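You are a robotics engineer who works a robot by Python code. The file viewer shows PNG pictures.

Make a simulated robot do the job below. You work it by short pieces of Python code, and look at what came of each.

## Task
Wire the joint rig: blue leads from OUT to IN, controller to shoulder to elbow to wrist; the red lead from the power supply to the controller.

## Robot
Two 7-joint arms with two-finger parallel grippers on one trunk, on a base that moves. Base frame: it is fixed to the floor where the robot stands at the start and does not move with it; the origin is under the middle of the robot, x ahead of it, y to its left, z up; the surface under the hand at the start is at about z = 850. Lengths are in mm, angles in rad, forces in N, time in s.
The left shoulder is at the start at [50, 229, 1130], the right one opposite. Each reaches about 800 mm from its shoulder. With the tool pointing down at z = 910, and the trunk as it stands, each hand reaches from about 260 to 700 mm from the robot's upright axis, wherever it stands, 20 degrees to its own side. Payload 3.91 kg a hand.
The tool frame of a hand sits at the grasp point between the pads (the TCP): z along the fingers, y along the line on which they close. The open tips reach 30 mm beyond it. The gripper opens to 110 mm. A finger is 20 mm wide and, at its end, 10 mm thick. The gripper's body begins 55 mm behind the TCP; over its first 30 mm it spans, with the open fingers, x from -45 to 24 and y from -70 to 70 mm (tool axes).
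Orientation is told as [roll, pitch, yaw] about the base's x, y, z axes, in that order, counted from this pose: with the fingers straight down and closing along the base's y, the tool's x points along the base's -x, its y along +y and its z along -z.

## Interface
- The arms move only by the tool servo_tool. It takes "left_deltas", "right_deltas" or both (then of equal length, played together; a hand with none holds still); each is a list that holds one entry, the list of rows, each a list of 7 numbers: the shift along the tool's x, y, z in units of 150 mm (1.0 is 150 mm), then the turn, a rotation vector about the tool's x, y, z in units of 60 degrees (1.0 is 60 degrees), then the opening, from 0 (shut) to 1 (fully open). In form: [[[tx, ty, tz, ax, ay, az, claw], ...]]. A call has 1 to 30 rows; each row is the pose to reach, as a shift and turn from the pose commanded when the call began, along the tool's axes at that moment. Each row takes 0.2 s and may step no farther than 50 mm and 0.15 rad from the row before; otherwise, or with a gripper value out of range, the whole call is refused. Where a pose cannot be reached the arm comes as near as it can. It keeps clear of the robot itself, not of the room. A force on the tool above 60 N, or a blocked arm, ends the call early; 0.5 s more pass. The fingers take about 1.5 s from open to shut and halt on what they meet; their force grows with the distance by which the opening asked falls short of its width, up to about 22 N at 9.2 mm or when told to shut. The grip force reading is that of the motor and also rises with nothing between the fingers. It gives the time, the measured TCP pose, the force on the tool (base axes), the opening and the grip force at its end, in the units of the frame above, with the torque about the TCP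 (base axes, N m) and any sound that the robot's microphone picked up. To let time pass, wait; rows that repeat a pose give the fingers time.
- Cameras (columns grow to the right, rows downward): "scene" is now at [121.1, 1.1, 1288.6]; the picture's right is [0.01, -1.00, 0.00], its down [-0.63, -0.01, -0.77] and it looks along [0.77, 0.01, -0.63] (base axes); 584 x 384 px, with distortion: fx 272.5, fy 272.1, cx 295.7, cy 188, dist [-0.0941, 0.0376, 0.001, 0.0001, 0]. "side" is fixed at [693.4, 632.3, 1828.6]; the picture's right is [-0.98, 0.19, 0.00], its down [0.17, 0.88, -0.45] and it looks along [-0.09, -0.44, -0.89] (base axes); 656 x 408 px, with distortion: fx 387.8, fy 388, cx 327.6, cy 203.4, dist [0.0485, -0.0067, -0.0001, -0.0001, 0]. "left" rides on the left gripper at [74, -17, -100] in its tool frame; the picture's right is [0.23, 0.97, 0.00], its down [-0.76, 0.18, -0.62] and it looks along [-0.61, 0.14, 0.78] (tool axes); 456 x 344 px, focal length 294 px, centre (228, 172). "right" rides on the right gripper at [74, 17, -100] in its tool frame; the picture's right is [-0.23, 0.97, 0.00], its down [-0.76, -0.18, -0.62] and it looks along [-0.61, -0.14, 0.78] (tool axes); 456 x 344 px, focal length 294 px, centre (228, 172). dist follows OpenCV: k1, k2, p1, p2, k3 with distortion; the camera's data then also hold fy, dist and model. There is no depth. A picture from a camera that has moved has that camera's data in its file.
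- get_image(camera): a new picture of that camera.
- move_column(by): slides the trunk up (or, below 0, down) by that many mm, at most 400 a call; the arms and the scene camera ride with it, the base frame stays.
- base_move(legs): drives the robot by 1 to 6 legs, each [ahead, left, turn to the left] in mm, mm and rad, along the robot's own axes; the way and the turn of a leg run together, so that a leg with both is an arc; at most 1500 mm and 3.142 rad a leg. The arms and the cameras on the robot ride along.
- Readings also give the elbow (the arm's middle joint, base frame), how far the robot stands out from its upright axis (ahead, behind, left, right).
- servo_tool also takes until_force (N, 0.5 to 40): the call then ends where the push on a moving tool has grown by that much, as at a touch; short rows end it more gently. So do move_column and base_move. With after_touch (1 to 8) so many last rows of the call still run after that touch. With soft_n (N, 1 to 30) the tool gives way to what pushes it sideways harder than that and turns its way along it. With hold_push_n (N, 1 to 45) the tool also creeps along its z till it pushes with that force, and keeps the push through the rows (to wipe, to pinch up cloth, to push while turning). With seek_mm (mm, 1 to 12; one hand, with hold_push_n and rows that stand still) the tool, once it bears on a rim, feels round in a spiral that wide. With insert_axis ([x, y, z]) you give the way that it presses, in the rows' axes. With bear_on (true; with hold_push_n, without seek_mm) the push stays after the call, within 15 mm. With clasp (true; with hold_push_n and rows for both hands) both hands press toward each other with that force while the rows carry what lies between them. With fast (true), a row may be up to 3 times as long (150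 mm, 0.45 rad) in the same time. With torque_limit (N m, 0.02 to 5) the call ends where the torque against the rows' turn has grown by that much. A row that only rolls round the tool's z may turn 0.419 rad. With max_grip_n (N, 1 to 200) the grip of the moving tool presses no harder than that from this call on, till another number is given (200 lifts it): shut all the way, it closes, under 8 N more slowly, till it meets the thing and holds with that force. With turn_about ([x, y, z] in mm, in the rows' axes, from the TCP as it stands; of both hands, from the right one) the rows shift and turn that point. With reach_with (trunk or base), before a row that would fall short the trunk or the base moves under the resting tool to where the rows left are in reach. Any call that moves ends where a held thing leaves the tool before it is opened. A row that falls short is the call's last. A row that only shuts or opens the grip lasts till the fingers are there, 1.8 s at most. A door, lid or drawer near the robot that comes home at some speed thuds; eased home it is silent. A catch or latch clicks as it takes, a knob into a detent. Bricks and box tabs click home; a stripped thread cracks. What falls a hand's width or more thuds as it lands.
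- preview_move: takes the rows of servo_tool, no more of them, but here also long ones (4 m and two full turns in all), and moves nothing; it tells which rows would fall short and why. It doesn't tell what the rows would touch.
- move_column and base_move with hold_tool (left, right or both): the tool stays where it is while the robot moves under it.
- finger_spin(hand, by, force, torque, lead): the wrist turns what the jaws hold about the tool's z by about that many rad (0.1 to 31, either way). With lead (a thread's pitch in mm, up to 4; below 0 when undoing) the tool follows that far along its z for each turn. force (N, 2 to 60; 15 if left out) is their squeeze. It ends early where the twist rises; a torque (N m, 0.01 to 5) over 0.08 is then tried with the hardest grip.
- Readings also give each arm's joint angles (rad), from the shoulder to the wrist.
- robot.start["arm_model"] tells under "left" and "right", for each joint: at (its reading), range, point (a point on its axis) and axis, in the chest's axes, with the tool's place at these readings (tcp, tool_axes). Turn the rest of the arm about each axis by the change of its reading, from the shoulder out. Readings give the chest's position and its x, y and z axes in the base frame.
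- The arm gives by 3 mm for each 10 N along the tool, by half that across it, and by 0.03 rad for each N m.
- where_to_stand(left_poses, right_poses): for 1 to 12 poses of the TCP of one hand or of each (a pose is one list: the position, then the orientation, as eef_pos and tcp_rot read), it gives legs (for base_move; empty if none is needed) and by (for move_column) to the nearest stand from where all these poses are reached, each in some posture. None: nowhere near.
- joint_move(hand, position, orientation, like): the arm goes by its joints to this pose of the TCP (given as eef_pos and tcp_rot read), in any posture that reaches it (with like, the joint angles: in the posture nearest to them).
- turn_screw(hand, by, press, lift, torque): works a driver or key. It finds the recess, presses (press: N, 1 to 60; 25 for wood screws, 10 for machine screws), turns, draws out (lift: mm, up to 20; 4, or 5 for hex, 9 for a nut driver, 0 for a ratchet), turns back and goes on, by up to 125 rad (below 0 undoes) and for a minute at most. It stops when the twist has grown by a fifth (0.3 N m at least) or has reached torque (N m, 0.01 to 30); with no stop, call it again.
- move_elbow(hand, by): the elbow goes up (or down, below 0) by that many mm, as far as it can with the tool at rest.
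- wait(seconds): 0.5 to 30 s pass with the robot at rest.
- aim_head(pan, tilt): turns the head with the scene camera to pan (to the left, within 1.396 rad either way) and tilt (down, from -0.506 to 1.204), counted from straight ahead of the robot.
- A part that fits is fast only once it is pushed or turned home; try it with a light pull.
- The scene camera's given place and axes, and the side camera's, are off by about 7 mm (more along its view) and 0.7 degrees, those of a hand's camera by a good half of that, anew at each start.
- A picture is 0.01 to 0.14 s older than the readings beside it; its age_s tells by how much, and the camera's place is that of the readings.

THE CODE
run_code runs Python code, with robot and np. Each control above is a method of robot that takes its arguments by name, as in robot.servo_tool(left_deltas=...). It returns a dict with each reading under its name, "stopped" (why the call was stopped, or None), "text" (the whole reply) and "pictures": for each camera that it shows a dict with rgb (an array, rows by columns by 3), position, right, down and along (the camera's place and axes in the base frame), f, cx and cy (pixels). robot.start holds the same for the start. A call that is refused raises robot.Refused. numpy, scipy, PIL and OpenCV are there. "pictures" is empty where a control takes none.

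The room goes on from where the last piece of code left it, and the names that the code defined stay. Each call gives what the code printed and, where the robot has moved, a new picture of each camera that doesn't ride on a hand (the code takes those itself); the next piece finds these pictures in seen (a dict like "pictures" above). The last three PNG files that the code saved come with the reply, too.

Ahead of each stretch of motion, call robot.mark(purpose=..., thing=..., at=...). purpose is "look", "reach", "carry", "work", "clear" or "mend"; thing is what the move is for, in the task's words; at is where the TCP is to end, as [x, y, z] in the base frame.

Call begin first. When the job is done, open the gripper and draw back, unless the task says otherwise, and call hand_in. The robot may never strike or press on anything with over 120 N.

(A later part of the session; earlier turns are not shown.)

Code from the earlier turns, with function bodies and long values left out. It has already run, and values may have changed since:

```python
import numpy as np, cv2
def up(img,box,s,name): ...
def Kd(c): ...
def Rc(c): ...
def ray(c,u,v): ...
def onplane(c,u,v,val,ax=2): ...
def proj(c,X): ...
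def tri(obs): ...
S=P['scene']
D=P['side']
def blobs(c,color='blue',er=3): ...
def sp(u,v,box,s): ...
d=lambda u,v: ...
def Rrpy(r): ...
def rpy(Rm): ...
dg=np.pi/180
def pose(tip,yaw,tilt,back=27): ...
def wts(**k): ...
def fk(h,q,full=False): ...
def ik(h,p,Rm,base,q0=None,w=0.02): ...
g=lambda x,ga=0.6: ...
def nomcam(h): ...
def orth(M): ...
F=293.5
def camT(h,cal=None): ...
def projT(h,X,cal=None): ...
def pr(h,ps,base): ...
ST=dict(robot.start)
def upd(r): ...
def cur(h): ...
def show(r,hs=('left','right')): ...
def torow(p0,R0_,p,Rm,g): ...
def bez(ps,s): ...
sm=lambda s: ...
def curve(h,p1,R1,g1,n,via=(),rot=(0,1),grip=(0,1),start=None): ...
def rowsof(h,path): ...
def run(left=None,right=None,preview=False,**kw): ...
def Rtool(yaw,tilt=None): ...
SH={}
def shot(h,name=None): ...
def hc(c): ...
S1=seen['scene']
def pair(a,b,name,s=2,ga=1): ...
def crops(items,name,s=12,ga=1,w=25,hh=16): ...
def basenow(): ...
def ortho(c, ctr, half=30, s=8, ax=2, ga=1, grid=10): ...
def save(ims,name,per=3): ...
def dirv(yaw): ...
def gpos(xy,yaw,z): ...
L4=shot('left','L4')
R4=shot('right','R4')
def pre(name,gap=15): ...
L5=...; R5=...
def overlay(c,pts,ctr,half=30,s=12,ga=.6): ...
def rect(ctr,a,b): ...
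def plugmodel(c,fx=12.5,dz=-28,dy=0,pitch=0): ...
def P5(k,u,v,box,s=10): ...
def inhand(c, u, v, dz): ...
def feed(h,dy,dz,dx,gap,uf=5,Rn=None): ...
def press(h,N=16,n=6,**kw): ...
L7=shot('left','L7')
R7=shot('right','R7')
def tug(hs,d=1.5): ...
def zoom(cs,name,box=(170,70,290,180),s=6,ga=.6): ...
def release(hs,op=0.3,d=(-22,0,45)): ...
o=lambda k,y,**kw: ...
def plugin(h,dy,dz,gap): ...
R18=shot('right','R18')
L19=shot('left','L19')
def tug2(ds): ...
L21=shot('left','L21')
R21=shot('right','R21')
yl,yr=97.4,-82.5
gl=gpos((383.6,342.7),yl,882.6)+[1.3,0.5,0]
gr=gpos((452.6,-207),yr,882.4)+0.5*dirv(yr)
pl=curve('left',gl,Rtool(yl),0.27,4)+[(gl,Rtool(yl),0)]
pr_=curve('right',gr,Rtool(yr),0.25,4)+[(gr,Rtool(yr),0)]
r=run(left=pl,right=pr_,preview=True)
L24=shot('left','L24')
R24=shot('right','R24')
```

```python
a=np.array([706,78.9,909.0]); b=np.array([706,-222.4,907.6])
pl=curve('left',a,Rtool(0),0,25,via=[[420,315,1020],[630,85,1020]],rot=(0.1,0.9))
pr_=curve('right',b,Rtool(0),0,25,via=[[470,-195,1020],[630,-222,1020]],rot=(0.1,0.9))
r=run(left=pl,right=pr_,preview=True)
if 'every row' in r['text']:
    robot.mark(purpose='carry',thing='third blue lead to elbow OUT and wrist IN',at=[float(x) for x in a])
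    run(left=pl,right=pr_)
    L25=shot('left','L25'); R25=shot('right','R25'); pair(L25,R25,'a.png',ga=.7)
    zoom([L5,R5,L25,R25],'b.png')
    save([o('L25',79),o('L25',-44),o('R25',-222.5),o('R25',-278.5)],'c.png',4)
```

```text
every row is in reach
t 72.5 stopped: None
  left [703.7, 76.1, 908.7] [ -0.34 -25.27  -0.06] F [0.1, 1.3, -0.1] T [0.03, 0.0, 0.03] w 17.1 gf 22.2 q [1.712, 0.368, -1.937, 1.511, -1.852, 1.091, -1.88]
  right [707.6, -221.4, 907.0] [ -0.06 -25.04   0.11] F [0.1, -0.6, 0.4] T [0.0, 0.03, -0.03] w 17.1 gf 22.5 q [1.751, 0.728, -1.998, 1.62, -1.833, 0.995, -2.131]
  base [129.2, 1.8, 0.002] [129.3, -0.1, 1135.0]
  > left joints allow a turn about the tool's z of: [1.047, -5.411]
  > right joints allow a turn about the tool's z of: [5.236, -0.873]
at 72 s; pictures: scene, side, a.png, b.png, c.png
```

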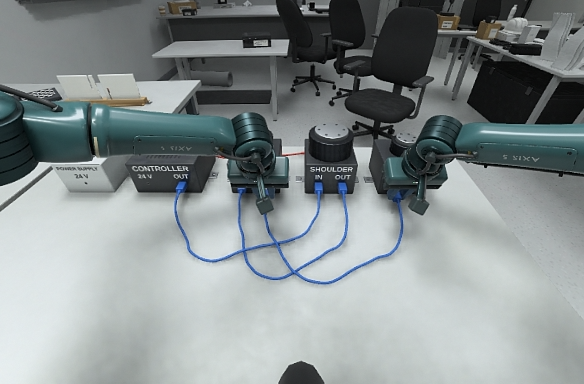

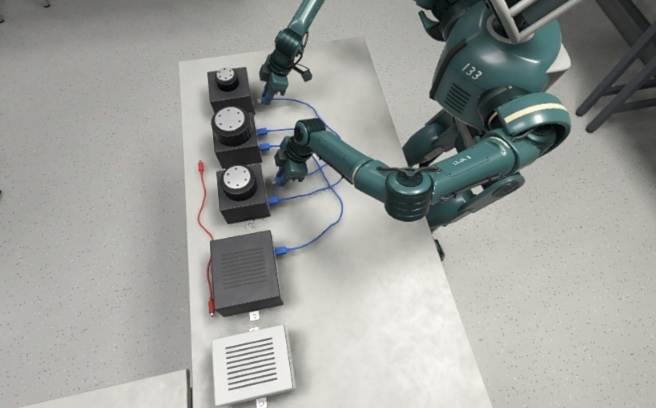

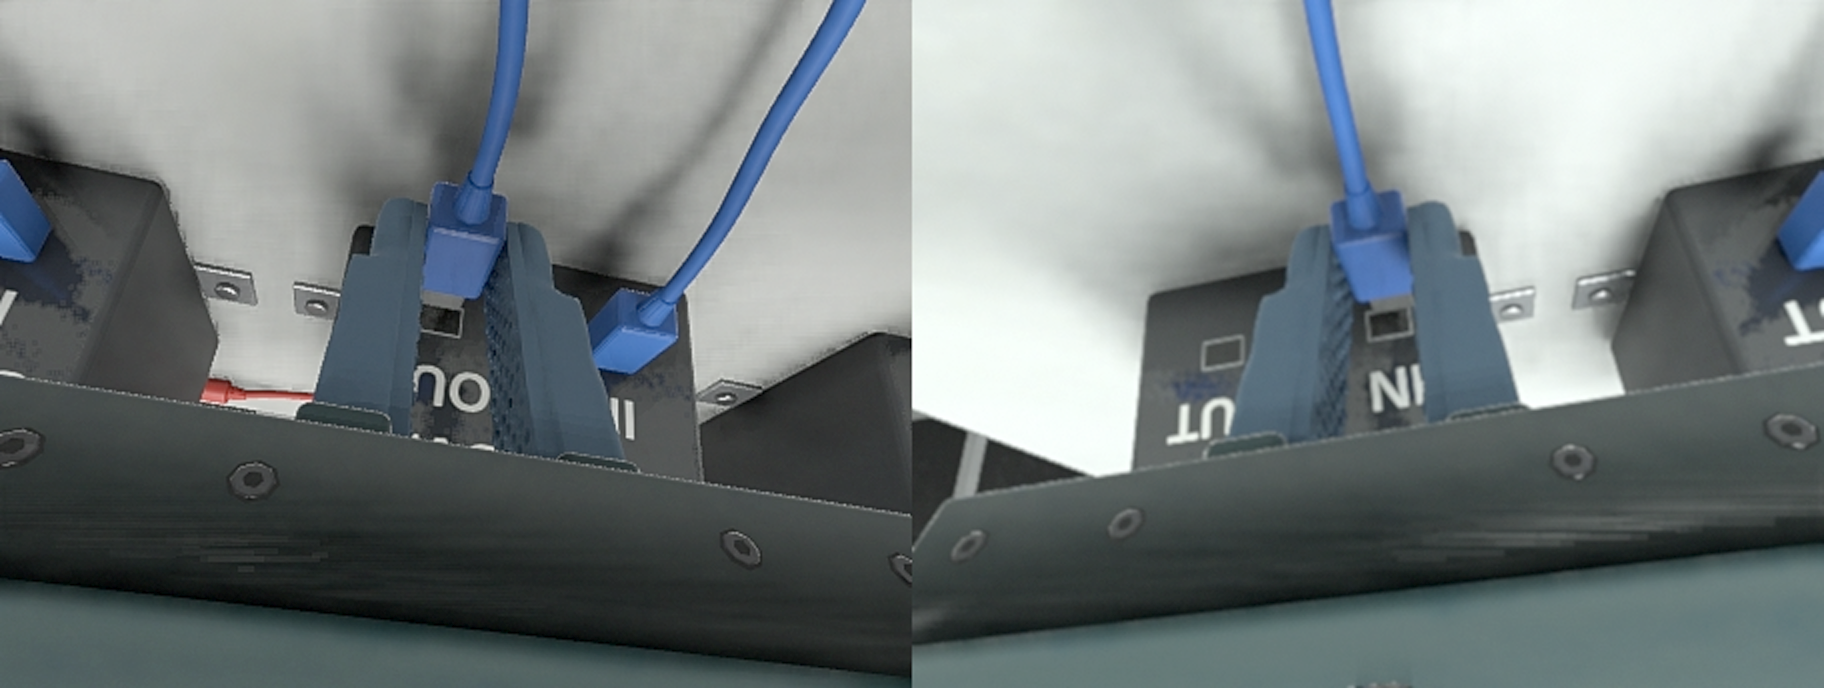

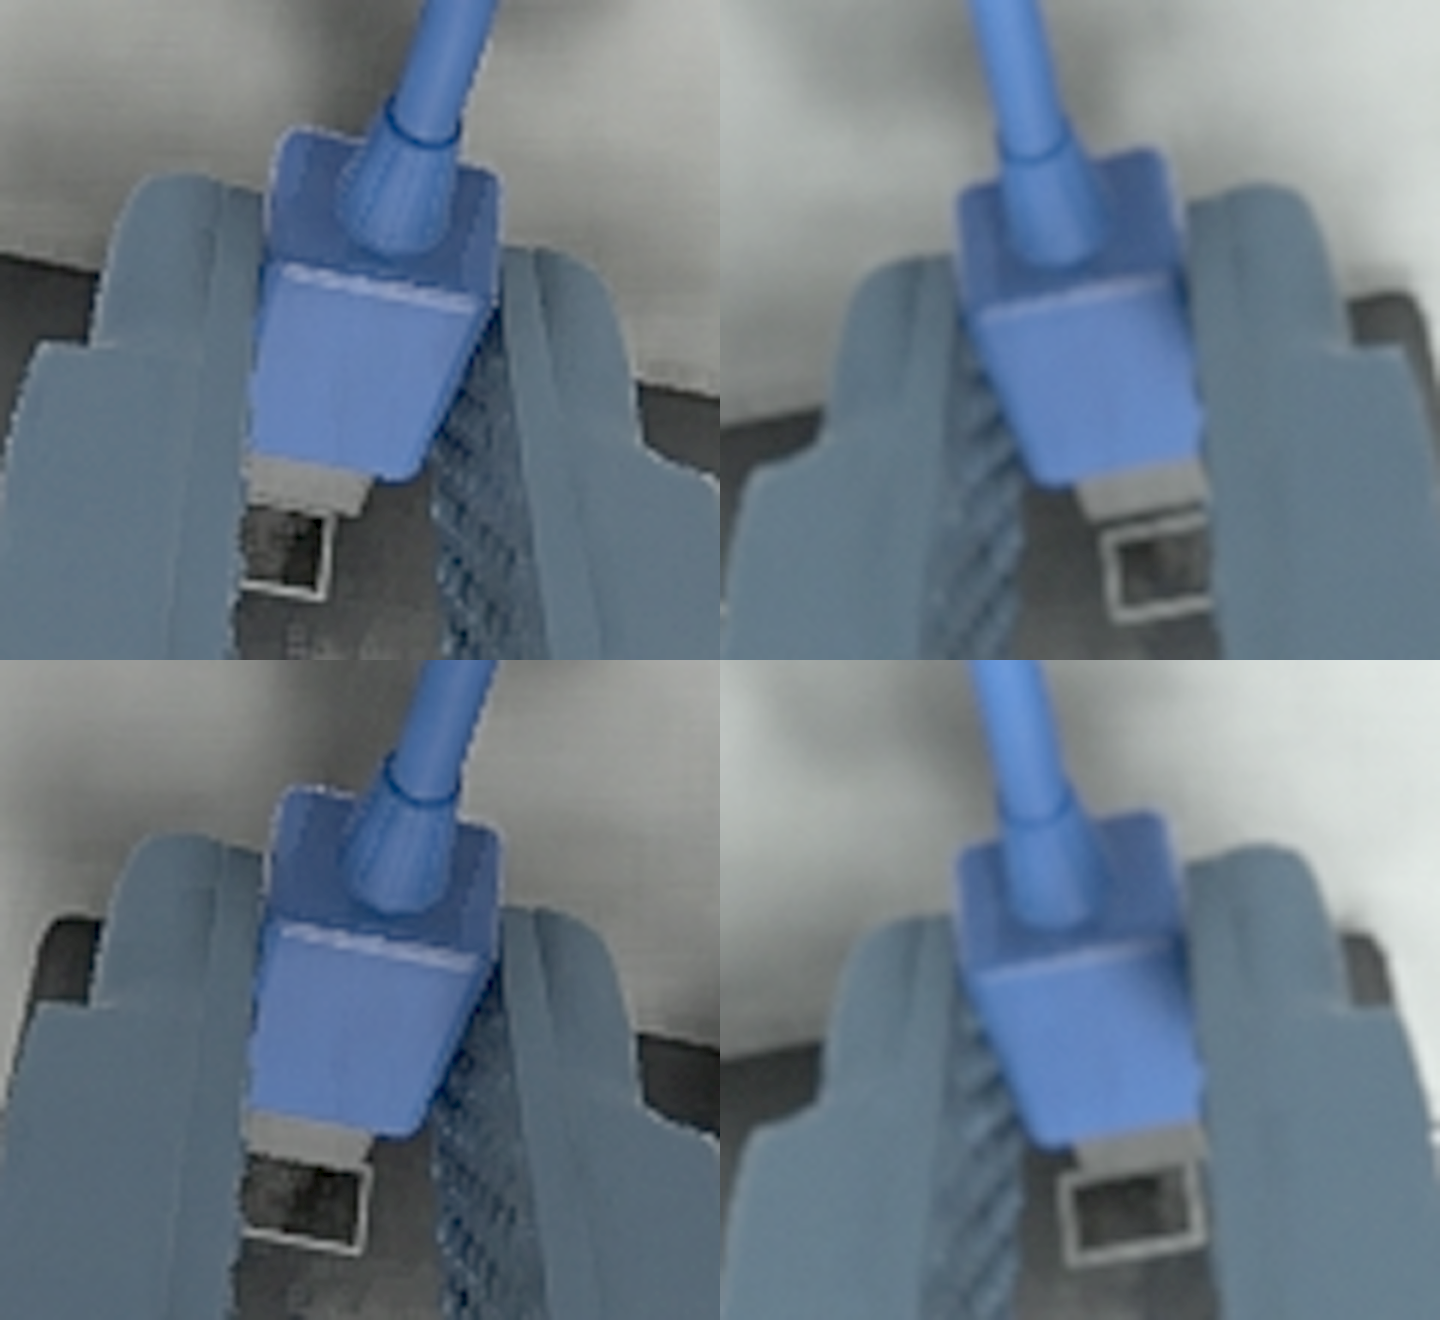

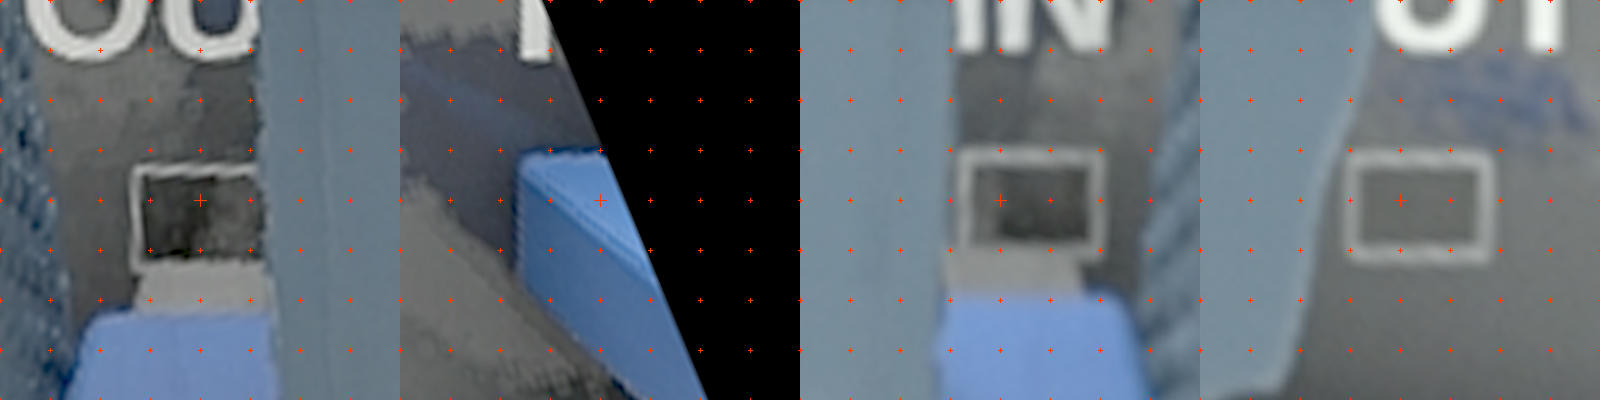

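```python
def plugin(h,dy,dz,gap,N=20):
    p=cur(h)[0]
    r=feed(h,dy,dz,gap+14,gap)
    went=cur(h)[0][0]-p[0]
    if went<gap+5: print('stopped early'); return False
    r=press(h,N=N); return 'snap' in r['text']
THING='plug of the third blue lead into elbow OUT'
ok=plugin('left',2.8,-0.3,15.5)
if ok:
    THING='plug of the third blue lead into wrist IN'
    ok=plugin('right',-4.2,0.6,12)
L26=shot('left','L26'); R26=shot('right','R26'); zoom([L7,R7,L26,R26],'a.png')
print(ok,ST['left_wrist_force'],ST['right_wrist_force'])
```

```text
t 74.8 stopped: stopped in row 9 (left hand): the force on the tool changed by as much as was asked; the commanded pose now lies on the row's line, as far along as the tool got
  left [728.1, 79.0, 908.9] [ -0.46 -25.27  -0.06] F [0.6, -0.2, 0.2] T [-0.02, -0.02, 0.02] w 17.1 gf 22.1 q [1.691, 0.342, -1.923, 1.4, -1.82, 1.072, -1.967]
  base [129.3, 1.8, 0.002] [129.4, -0.2, 1134.9]
  > left joints allow a turn about the tool's z of: [1.047, -5.585]
  > stopped in row 9 (left hand): the force on the tool changed by as much as was asked; the commanded pose now lies on the row's line, as far along as the tool got
moved [24.4  2.9  0.2]
t 76.3 stopped: None
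  left [733.8, 78.8, 908.6] [ -0.29 -24.01  -0.29] F [-19.6, 0.6, 0.8] T [0.04, 0.38, 0.07] w 17.1 gf 22.5 q [1.681, 0.321, -1.913, 1.34, -1.778, 1.082, -2.025]
  base [129.1, 1.8, 0.002] [127.7, -0.7, 1134.0]
  > left_mean force: [-12.09, 0.07, -0.31]
  > right_mean force: [0.17, -0.07, -0.15]
  > left joints allow a turn about the tool's z of: [0.873, -5.585]
  > heard: snap
moved [ 5.7 -0.2 -0.3]
t 78.6 stopped: stopped in row 8 (right hand): the force on the tool changed by as much as was asked; the commanded pose now lies on the row's line, as far along as the tool got
  right [728.0, -225.1, 908.0] [ -0.11 -24.47  -0.06] F [-2.7, 0.1, 1.4] T [0.0, 0.01, -0.02] w 17.0 gf 22.3 q [1.73, 0.688, -1.979, 1.506, -1.777, 0.991, -2.217]
  base [129.4, 1.8, 0.002] [130.7, -0.8, 1132.5]
  > right joints allow a turn about the tool's z of: [5.411, -0.698]
  > stopped in row 8 (right hand): the force on the tool changed by as much as was asked; the commanded pose now lies on the row's line, as far along as the tool got
moved [21.5 -3.9 -1.4]
t 80.0 stopped: None
  right [735.4, -224.7, 908.3] [ -0.17 -24.24   0.17] F [-16.6, -0.9, 1.8] T [-0.06, 0.24, -0.02] w 17.0 gf 21.9 q [1.721, 0.668, -1.972, 1.464, -1.756, 0.995, -2.246]
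  base [129.1, 1.8, 0.002] [128.0, -0.1, 1133.1]
  > left_mean force: [-1.49, -0.02, -0.05]
  > right_mean force: [-10.72, -0.34, 1.44]
  > right joints allow a turn about the tool's z of: [5.411, -0.698]
  > heard: snap
moved [7.4 0.4 0.3]
True [0.0, -0.3, -0.4] [-16.6, -0.9, 1.8]
at 80 s; pictures: scene, side, a.png
```

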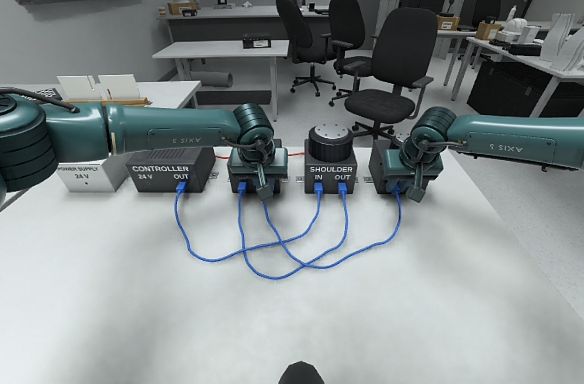

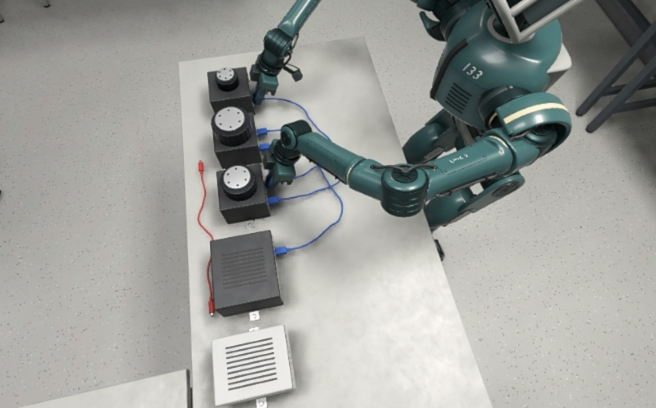

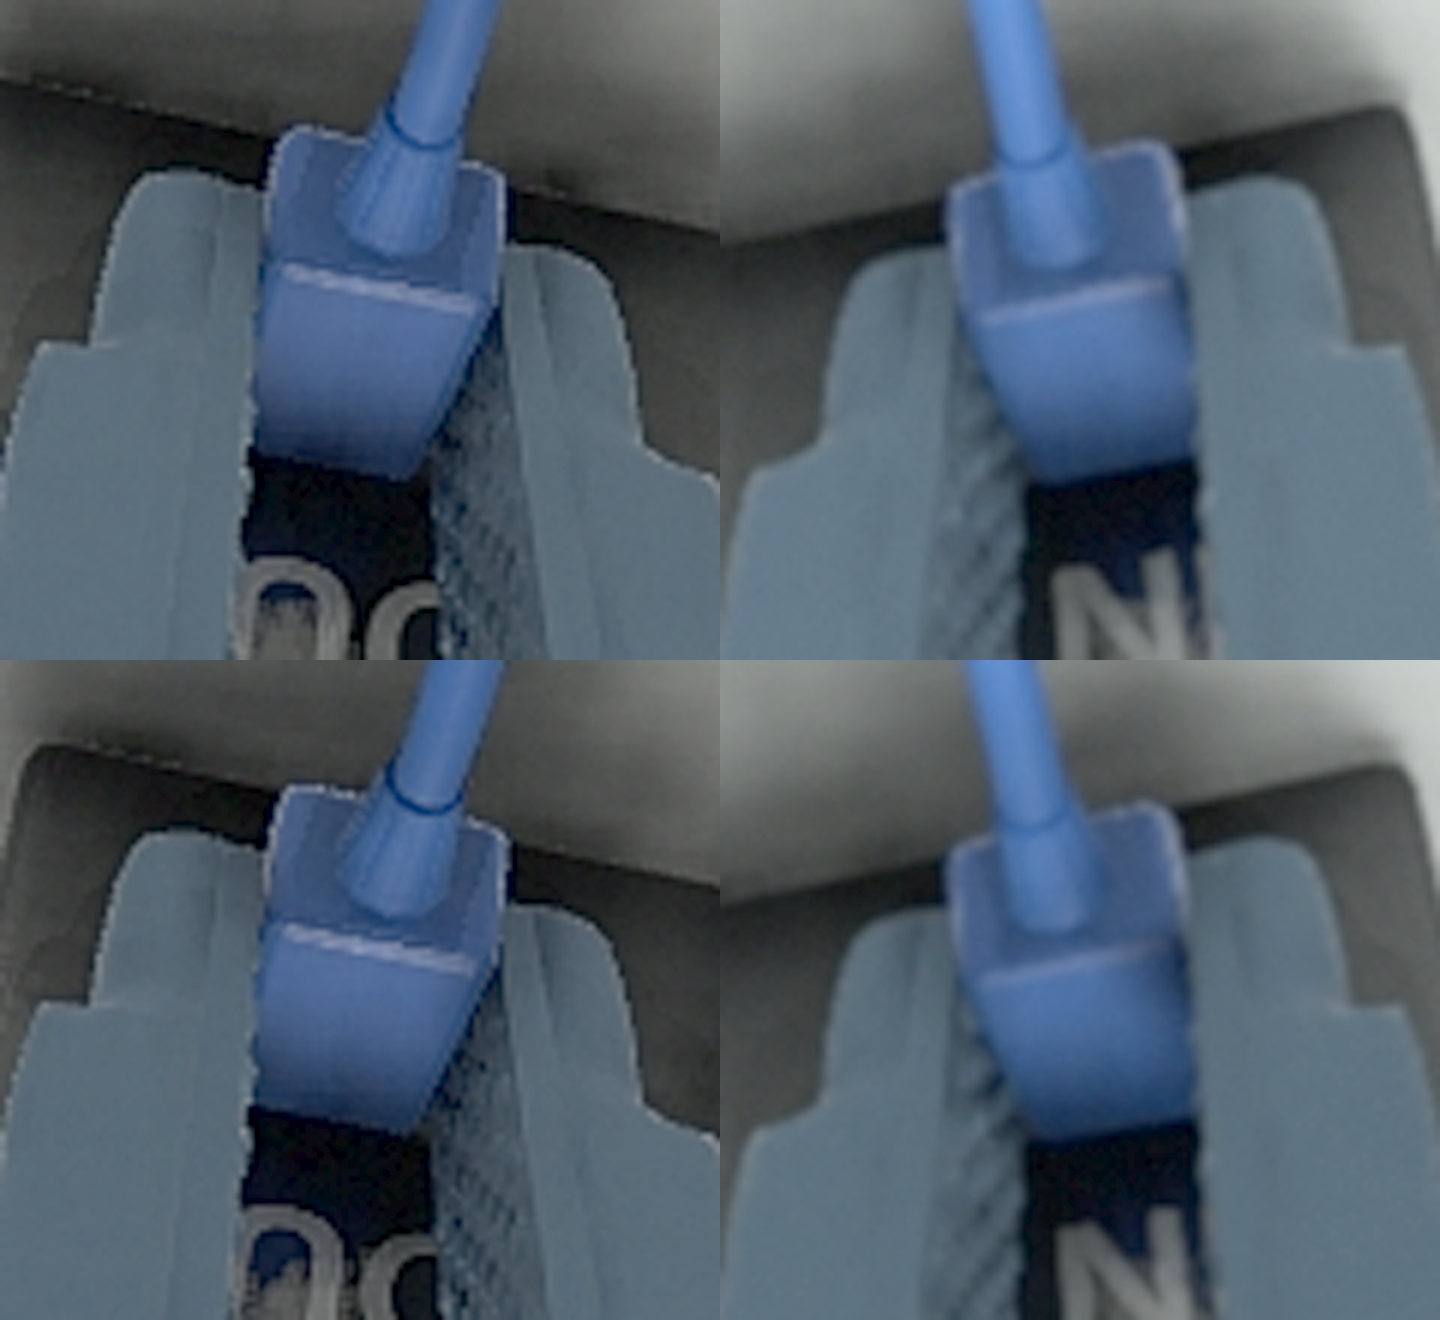

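```python
r=tug2({'left':2.2,'right':8.8})
L27=shot('left','L27'); R27=shot('right','R27'); zoom([L26,R26,L27,R27],'a.png')
Dn=seen['side']
# side-camera offset from the known blue plugs and box corners
for ce,a_ in blobs(D,er=4): print(onplane(D,*ce,860))
print([onplane(D,*ce,857) for ce,a_ in blobs(D,'red',3)])
im1=ortho(Dn,(860,170,856),half=260,s=2.6,grid=50); 
save([im1],'b.png',1)
save([ortho(hc(SH[k]),(935,-20,856),half=50,s=5) for k in('L25','L22','L17','R17','R22','R11')],'c.png')
```

```text
t 80.9 stopped: None
  left [733.6, 78.9, 908.5] [ -0.4  -24.29  -0.11] F [3.1, -1.5, 1.7] T [-0.05, -0.13, -0.05] w 17.1 gf 21.8 q [1.684, 0.328, -1.913, 1.358, -1.791, 1.08, -2.011]
  right [734.0, -225.5, 907.0] [  0.   -25.32   0.11] F [2.2, 1.2, 1.5] T [0.02, -0.11, 0.04] w 17.0 gf 22.3 q [1.724, 0.686, -1.976, 1.496, -1.787, 0.979, -2.22]
  base [129.4, 1.8, 0.002] [131.3, 0.0, 1133.0]
  > left joints allow a turn about the tool's z of: [0.873, -5.585]
  > right joints allow a turn about the tool's z of: [5.411, -0.698]
[ 679.55 -322.37  860.  ]
[ 456.   -216.21  860.  ]
[566.65 167.21 860.  ]
[680.74 229.19 860.  ]
[384.06 331.52 860.  ]
[array([942.6 , -36.81, 857.  ]), array([935.72, 372.75, 857.  ])]
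at 81 s; pictures: scene, side, a.png, b.png, c.png
```

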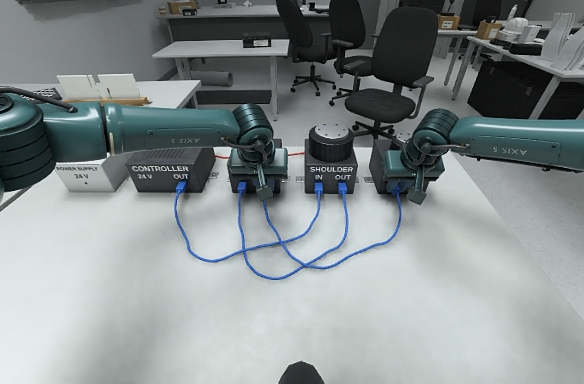

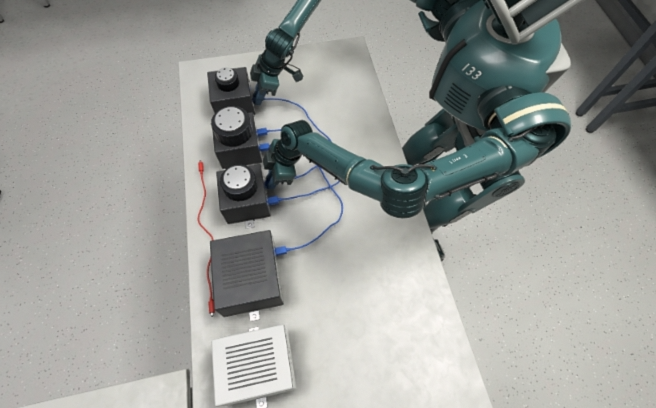

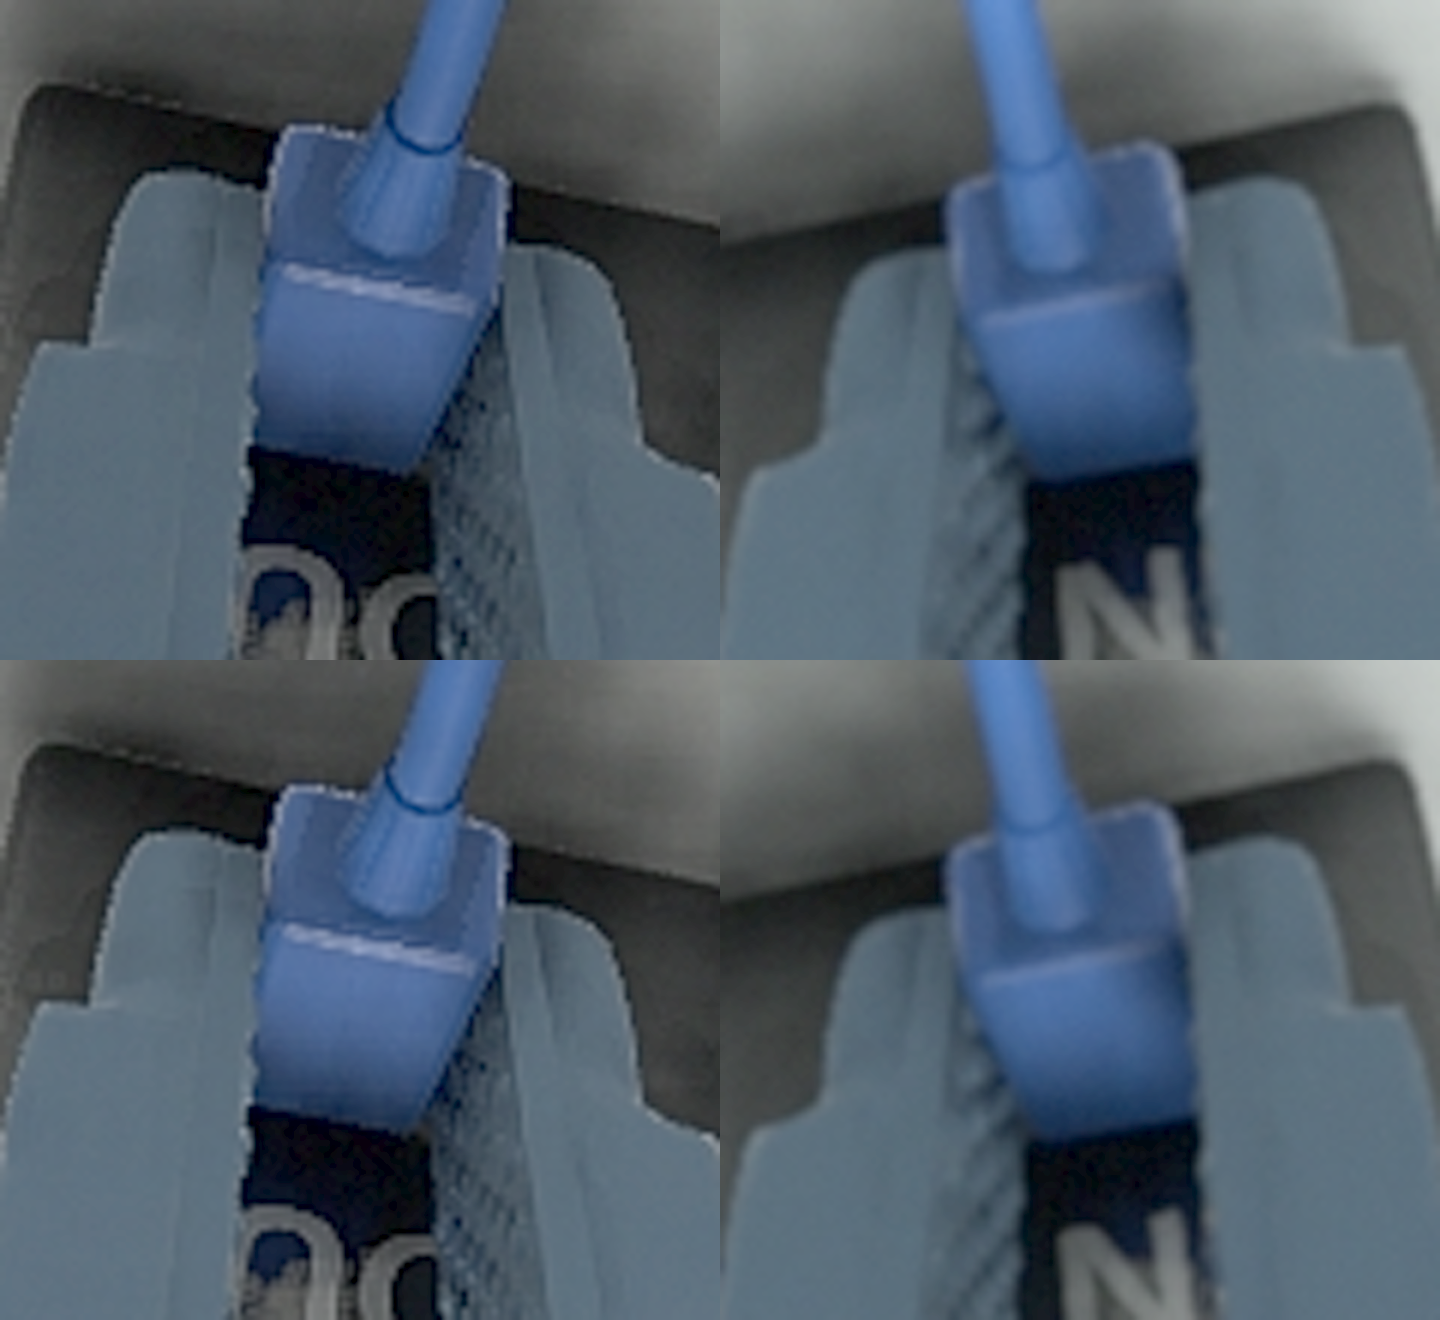

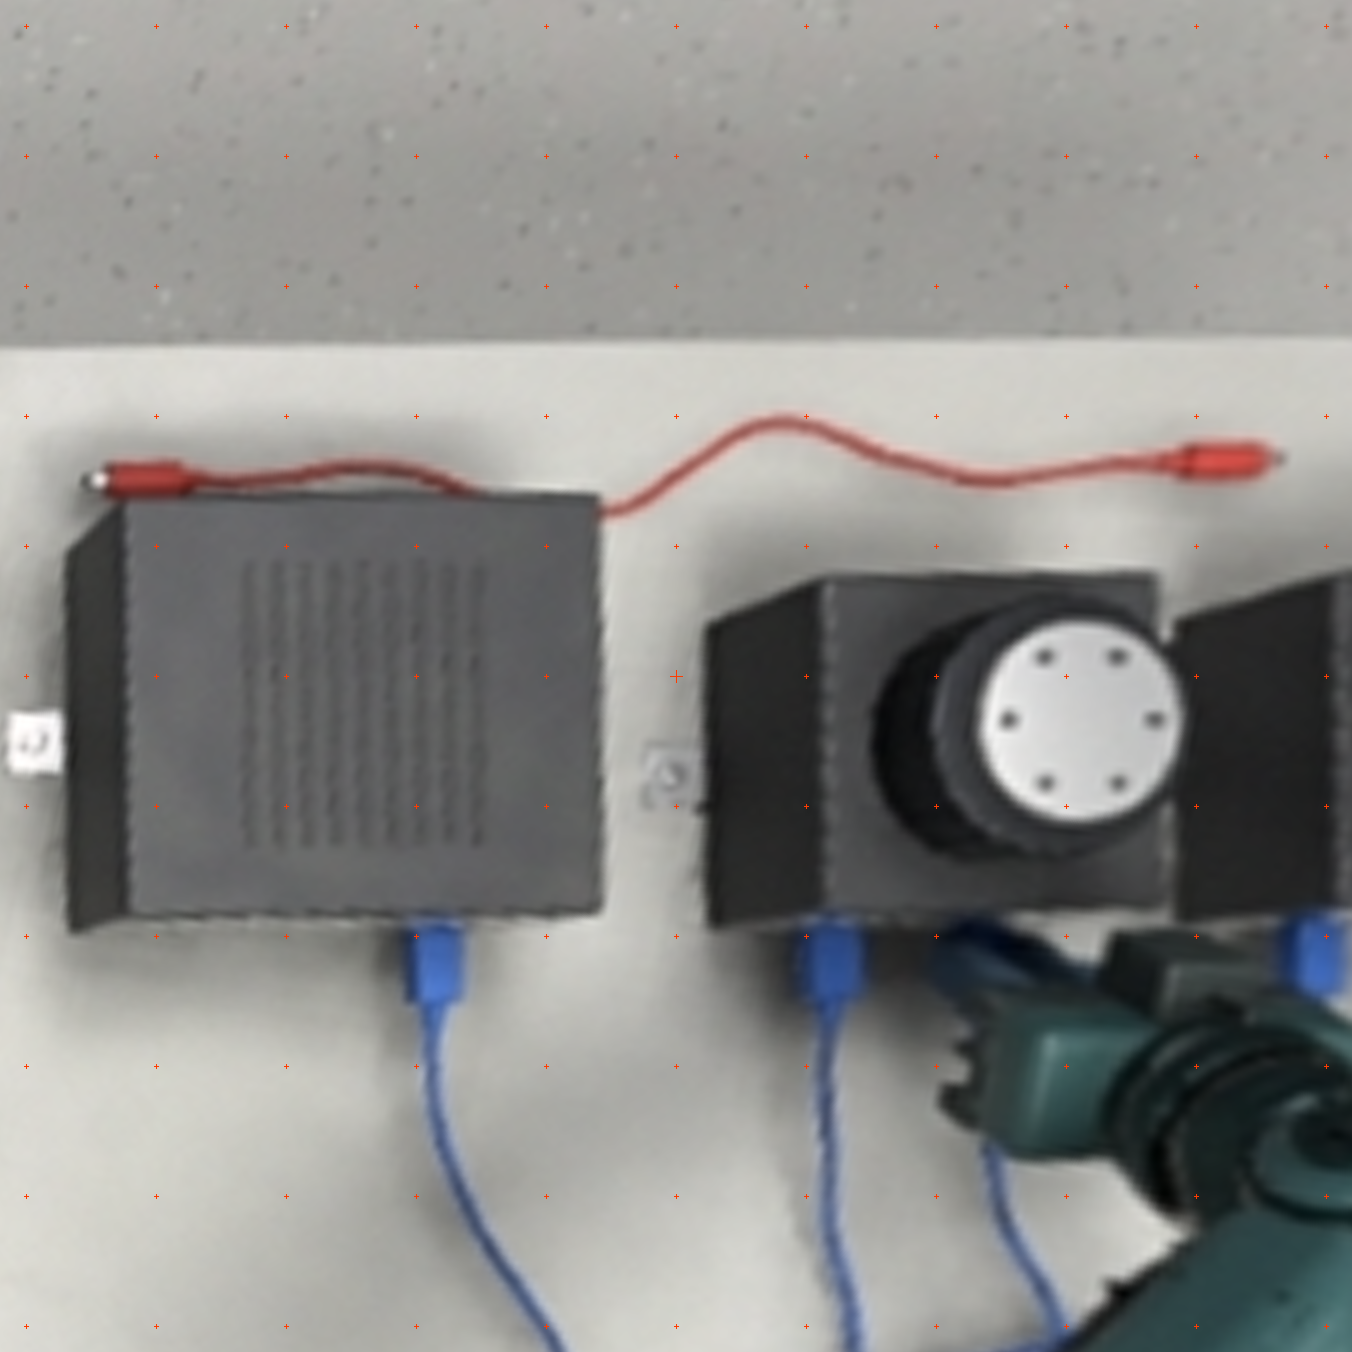

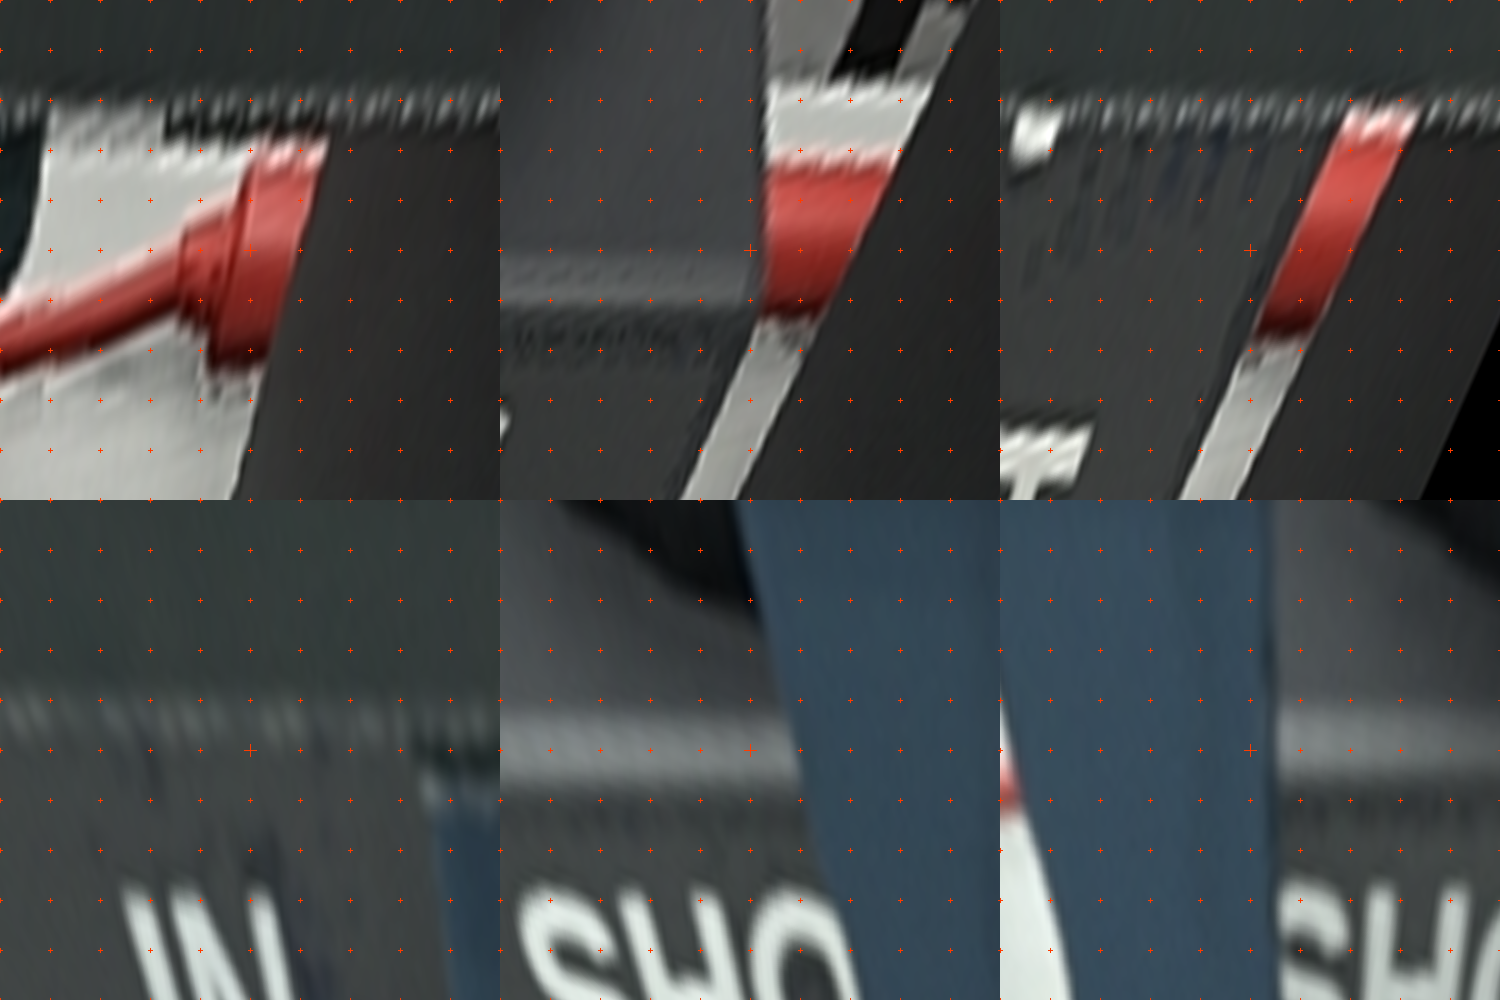

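```python
# palm half width from the right camera (corner of the palm seen at the picture's left)
pc,Rcam=camT('right'); 
for u,v in[(17,248),(100,236),(440,185)]:
    d=Rcam@np.array([(u-227.5)/F,(v-171.5)/F,1]); print('palm',pc+d*(24-pc[0])/d[0], pc+d*(-55-pc[2])/d[2])
print('table left edge',[onplane(S1,*p,850) for p in[(0,207),(52,168)]])
for nm,pts in(('legL',[(25,310),(125,378)]),('legR',[(465,316),(418,378)]),('backL',[(140,312),(118,365)]),('backR',[(398,316),(412,370)])):
    print(nm,[np.round(onplane(S,*p,z)) for p in pts for z in(700,0)])
print('behind',[np.round(onplane(D,*p,0)) for p in[(578,130),(595,70),(640,110)]],np.round(onplane(D,567,62,750)))
up(g(S['rgb'],.7),(0,285,584,384),3,'a.png')
def P6(p,yaw,t): return [float(x) for x in p]+[0,-t*dg,yaw*dg]
gp=P6((940,-20,882),-90,15)
print(wts(right_poses=[gp]))
print(wts(right_poses=[gp,P6((734,535,907),0,15),P6((734,371,907),0,15)]))
for x in(960,980,1000): print(x,wts(right_poses=[P6((x,-20,882),-90,15),P6((734,535,907),0,15)]))
for x in(780,830,880): print(x,wts(right_poses=[P6((x,-229,882),0,0)],left_poses=[P6((x,229,882),0,0)]))
```

```text
palm [ 24.   -53.44 -54.14] [ 24.9 -52.2 -55. ]
palm [ 24.   -29.58 -54.58] [ 24.44 -29.19 -55.  ]
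palm [ 24.    47.97 -55.51] [ 23.45  48.35 -55.  ]
table left edge [array([705.1 , 739.94, 850.  ]), array([873.41, 733.67, 850.  ])]
legL [array([392., 625., 700.]), array([ 715., 1367.,    0.]), array([267., 327., 700.]), array([441., 715.,   0.])]
legR [array([ 395., -373.,  700.]), array([ 720., -818.,    0.]), array([ 276., -228.,  700.]), array([ 461., -501.,    0.])]
backL [array([395., 355., 700.]), array([722., 776.,   0.]), array([288., 352., 700.]), array([487., 769.,   0.])]
backR [array([ 397., -221.,  700.]), array([ 725., -486.,    0.]), array([ 290., -221.,  700.]), array([ 490., -485.,    0.])]
behind [array([-977., -461.,    0.]), array([-1288.,  -866.,     0.]), array([-1384.,  -524.,    -0.])] [-397. -310.  750.]
{'text': 'legs: [[1200.0, 75.0, 0.0]]\nby: 0.0', 'legs': [[1200.0, 75.0, 0.0]], 'by': 0.0}
{'text': 'legs: [[1200.0, 225.0, 0.0], [0.0, 0.0, -1.571]]\nby: 0.0', 'legs': [[1200.0, 225.0, 0.0], [0.0, 0.0, -1.571]], 'by': 0.0}
960 {'text': 'legs: [[1200.0, 225.0, 0.0], [0.0, 0.0, -1.571]]\nby: 100.0', 'legs': [[1200.0, 225.0, 0.0], [0.0, 0.0, -1.571]], 'by': 100.0}
980 {'text': 'legs: [[1200.0, 225.0, 0.0], [0.0, 0.0, -1.571]]\nby: 100.0', 'legs': [[1200.0, 225.0, 0.0], [0.0, 0.0, -1.571]], 'by': 100.0}
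1000 {'text': 'legs: [[1200.0, 225.0, 0.0], [0.0, 0.0, -1.571]]\nby: 100.0', 'legs': [[1200.0, 225.0, 0.0], [0.0, 0.0, -1.571]], 'by': 100.0}
780 {'text': 'legs: [[75.0, 0.0, 0.0]]\nby: 0.0', 'legs': [[75.0, 0.0, 0.0]], 'by': 0.0}
830 {'text': 'legs: [[75.0, 0.0, 0.0]]\nby: 0.0', 'legs': [[75.0, 0.0, 0.0]], 'by': 0.0}
880 {'text': 'legs: [[1200.0, 0.0, 0.0]]\nby: 0.0', 'legs': [[1200.0, 0.0, 0.0]], 'by': 0.0}
at 81 s; pictures: scene, side, a.png
```

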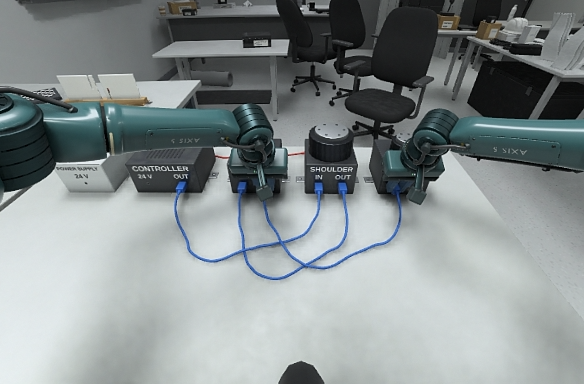

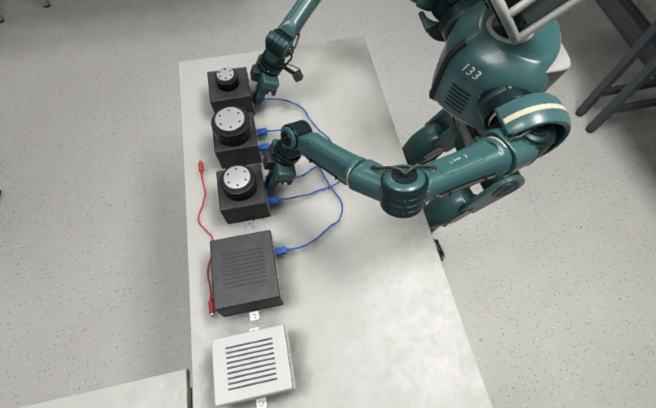

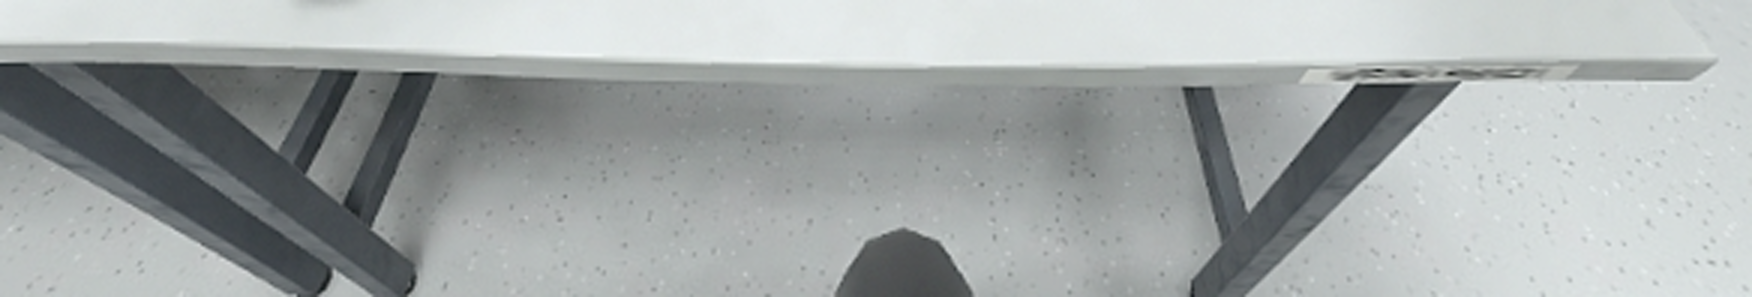

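```python
Dn=seen['side']
def ov(c,base,name):
    im=g(cv2.resize(c['rgb'][0:300,380:656],None,fx=4,fy=4,interpolation=cv2.INTER_CUBIC),.6).copy()
    th=np.linspace(0,2*np.pi,80)
    for z,rad,col in((835,193,(255,0,0)),(835,130,(255,255,0)),(700,193,(0,255,255))):
        X=np.c_[base+rad*np.cos(th),rad*np.sin(th),np.full(80,z)]
        uv=(proj(c,X)-[380,0]+.5)*4; cv2.polylines(im,[uv.astype(np.int32)],True,col,1)
    return im
save([ov(D,0,''),ov(Dn,130,'')],'a.png',2)
poses=[P6((940,-20,960),-90,15),P6((940,-20,882),-90,15),P6((930,100,1100),-60,25),P6((900,240,1330),-10,55),P6((850,290,1415),10,65),P6((680,400,1310),20,55),P6((550,430,1130),10,35),P6((580,530,990),0,15),P6((734,535,907),0,15),P6((660,400,882),20,15),P6((734,371,907),0,15)]
for base in[(150,50,90*dg,1130),(150,130,70*dg,1130),(150,170,60*dg,1130)]:
    print(np.array(base)); pr('right',poses,base)
```

```text
[ 150.     50.      1.57 1130.  ]
   right [940. -20. 960.] err 0.0 marg 0.44 0.87 2.13 -1.72 0.91 -1.05 1.32 -1.30 [ 653.  -13. 1222.]
   right [940. -20. 882.] err 0.0 marg 0.52 1.18 2.05 -1.94 0.88 -1.20 1.24 -1.24 [ 663.  -19. 1171.]
   right [ 930.  100. 1100.] err 0.0 marg 0.32 0.53 2.25 -1.09 1.14 -1.30 1.50 -1.47 [ 631.   17. 1291.]
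   right [ 900.  240. 1330.] err 0.0 marg 0.30 0.49 2.27 -0.29 1.31 -1.94 1.61 -2.04 [ 620.   26. 1311.]
   right [ 850.  290. 1415.] err 0.0 marg 0.32 0.47 2.25 0.03 1.36 -2.01 1.56 -2.27 [ 620.   29. 1312.]
   right [ 680.  400. 1310.] err 0.0 marg 0.28 0.25 2.29 0.20 1.80 -1.72 1.68 -1.78 [ 610.   68. 1335.]
   right [ 550.  430. 1130.] err 0.0 marg 0.28 -0.22 2.29 0.43 2.04 -1.43 1.66 -1.08 [ 607.  163. 1331.]
   right [580. 530. 990.] err 0.0 marg 0.31 -0.77 2.26 0.52 1.58 -1.32 1.33 -1.15 [ 612.  255. 1265.]
   right [734. 535. 907.] err 0.0 marg 0.18 -0.97 2.26 0.24 1.15 -1.09 1.02 -1.62 [ 616.  276. 1227.]
   right [660. 400. 882.] err 0.0 marg 0.49 -0.54 1.39 0.44 1.96 -2.01 1.52 -1.60 [ 686.   92. 1081.]
   right [734. 371. 907.] err 0.0 marg 0.34 -0.65 1.31 0.71 1.80 -2.02 1.67 -1.54 [ 682.   71. 1068.]
[ 150.    130.      1.22 1130.  ]
   right [940. -20. 960.] err 0.0 marg 0.47 0.91 1.84 -1.21 0.94 -1.52 1.53 -1.22 [ 652.  -50. 1175.]
   right [940. -20. 882.] err 0.0 marg 0.76 0.27 1.81 -1.13 0.91 -1.07 1.18 -1.26 [ 667.  -12. 1185.]
   right [ 930.  100. 1100.] err 0.0 marg 0.40 0.06 2.16 -0.53 1.16 -1.28 1.49 -1.46 [ 632.   16. 1295.]
   right [ 900.  240. 1330.] err 0.0 marg 0.34 0.06 2.23 0.19 1.32 -1.87 1.57 -2.01 [ 613.   24. 1323.]
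   right [ 850.  290. 1415.] err 0.0 marg 0.34 0.06 2.22 0.48 1.37 -1.92 1.50 -2.24 [ 611.   22. 1326.]
   right [ 680.  400. 1310.] err 0.0 marg 0.26 -0.14 2.30 0.70 1.80 -1.69 1.65 -1.77 [ 606.   65. 1343.]
   right [ 550.  430. 1130.] err 0.0 marg 0.16 -0.59 2.41 0.94 2.04 -1.44 1.70 -1.07 [ 615.  168. 1324.]
   right [580. 530. 990.] err 0.0 marg 0.06 -1.03 2.51 0.90 1.58 -1.37 1.38 -1.13 [ 621.  254. 1253.]
   right [734. 535. 907.] err 0.0 marg 0.01 -1.14 2.54 0.52 1.16 -1.14 1.04 -1.60 [ 622.  272. 1223.]
   right [660. 400. 882.] err 0.0 marg 0.36 -0.79 2.19 0.31 1.96 -1.66 0.92 -1.42 [ 666.  149. 1247.]
   right [734. 371. 907.] err 0.0 marg 0.48 -0.66 2.09 0.22 1.81 -1.54 1.04 -1.39 [ 671.  112. 1243.]
[ 150.    170.      1.05 1130.  ]
   right [940. -20. 960.] err 0.0 marg 0.34 0.70 1.60 -0.70 0.86 -1.80 1.67 -1.27 [ 649.  -45. 1138.]
   right [940. -20. 882.] err 0.0 marg 0.56 0.90 1.56 -1.17 0.83 -1.64 1.45 -1.24 [ 652.  -37. 1123.]
   right [ 930.  100. 1100.] err 0.0 marg 0.05 2.34 1.40 -2.02 1.10 -2.07 1.96 -1.54 [ 664.   -2. 1174.]
   right [ 900.  240. 1330.] err 0.0 marg 0.20 2.56 1.09 -1.93 1.28 -2.27 1.81 -2.17 [ 651.   46. 1259.]
   right [ 850.  290. 1415.] err 0.0 marg 0.31 2.57 1.03 -1.74 1.34 -2.25 1.70 -2.38 [ 643.   56. 1278.]
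   right [ 680.  400. 1310.] err 0.0 marg 0.21 2.61 0.88 -1.92 1.79 -1.83 1.79 -1.82 [ 627.   83. 1309.]
   right [ 550.  430. 1130.] err 0.0 marg 0.32 2.45 0.64 -2.04 2.03 -1.45 1.69 -1.09 [ 607.  162. 1324.]
   right [580. 530. 990.] err 0.0 marg 0.48 1.90 0.56 -1.91 1.56 -1.53 1.53 -1.14 [ 632.  250. 1213.]
   right [734. 535. 907.] err 0.0 marg 0.59 1.59 0.64 -1.75 1.12 -1.75 1.42 -1.58 [ 650.  239. 1132.]
   right [660. 400. 882.] err 0.0 marg 0.57 1.50 1.12 -1.69 1.94 -1.94 1.40 -1.57 [ 684.   95. 1116.]
   right [734. 371. 907.] err 0.0 marg 0.54 1.58 1.19 -1.71 1.78 -1.86 1.46 -1.48 [ 683.   73. 1129.]
at 81 s; pictures: none, as the robot has not moved
```

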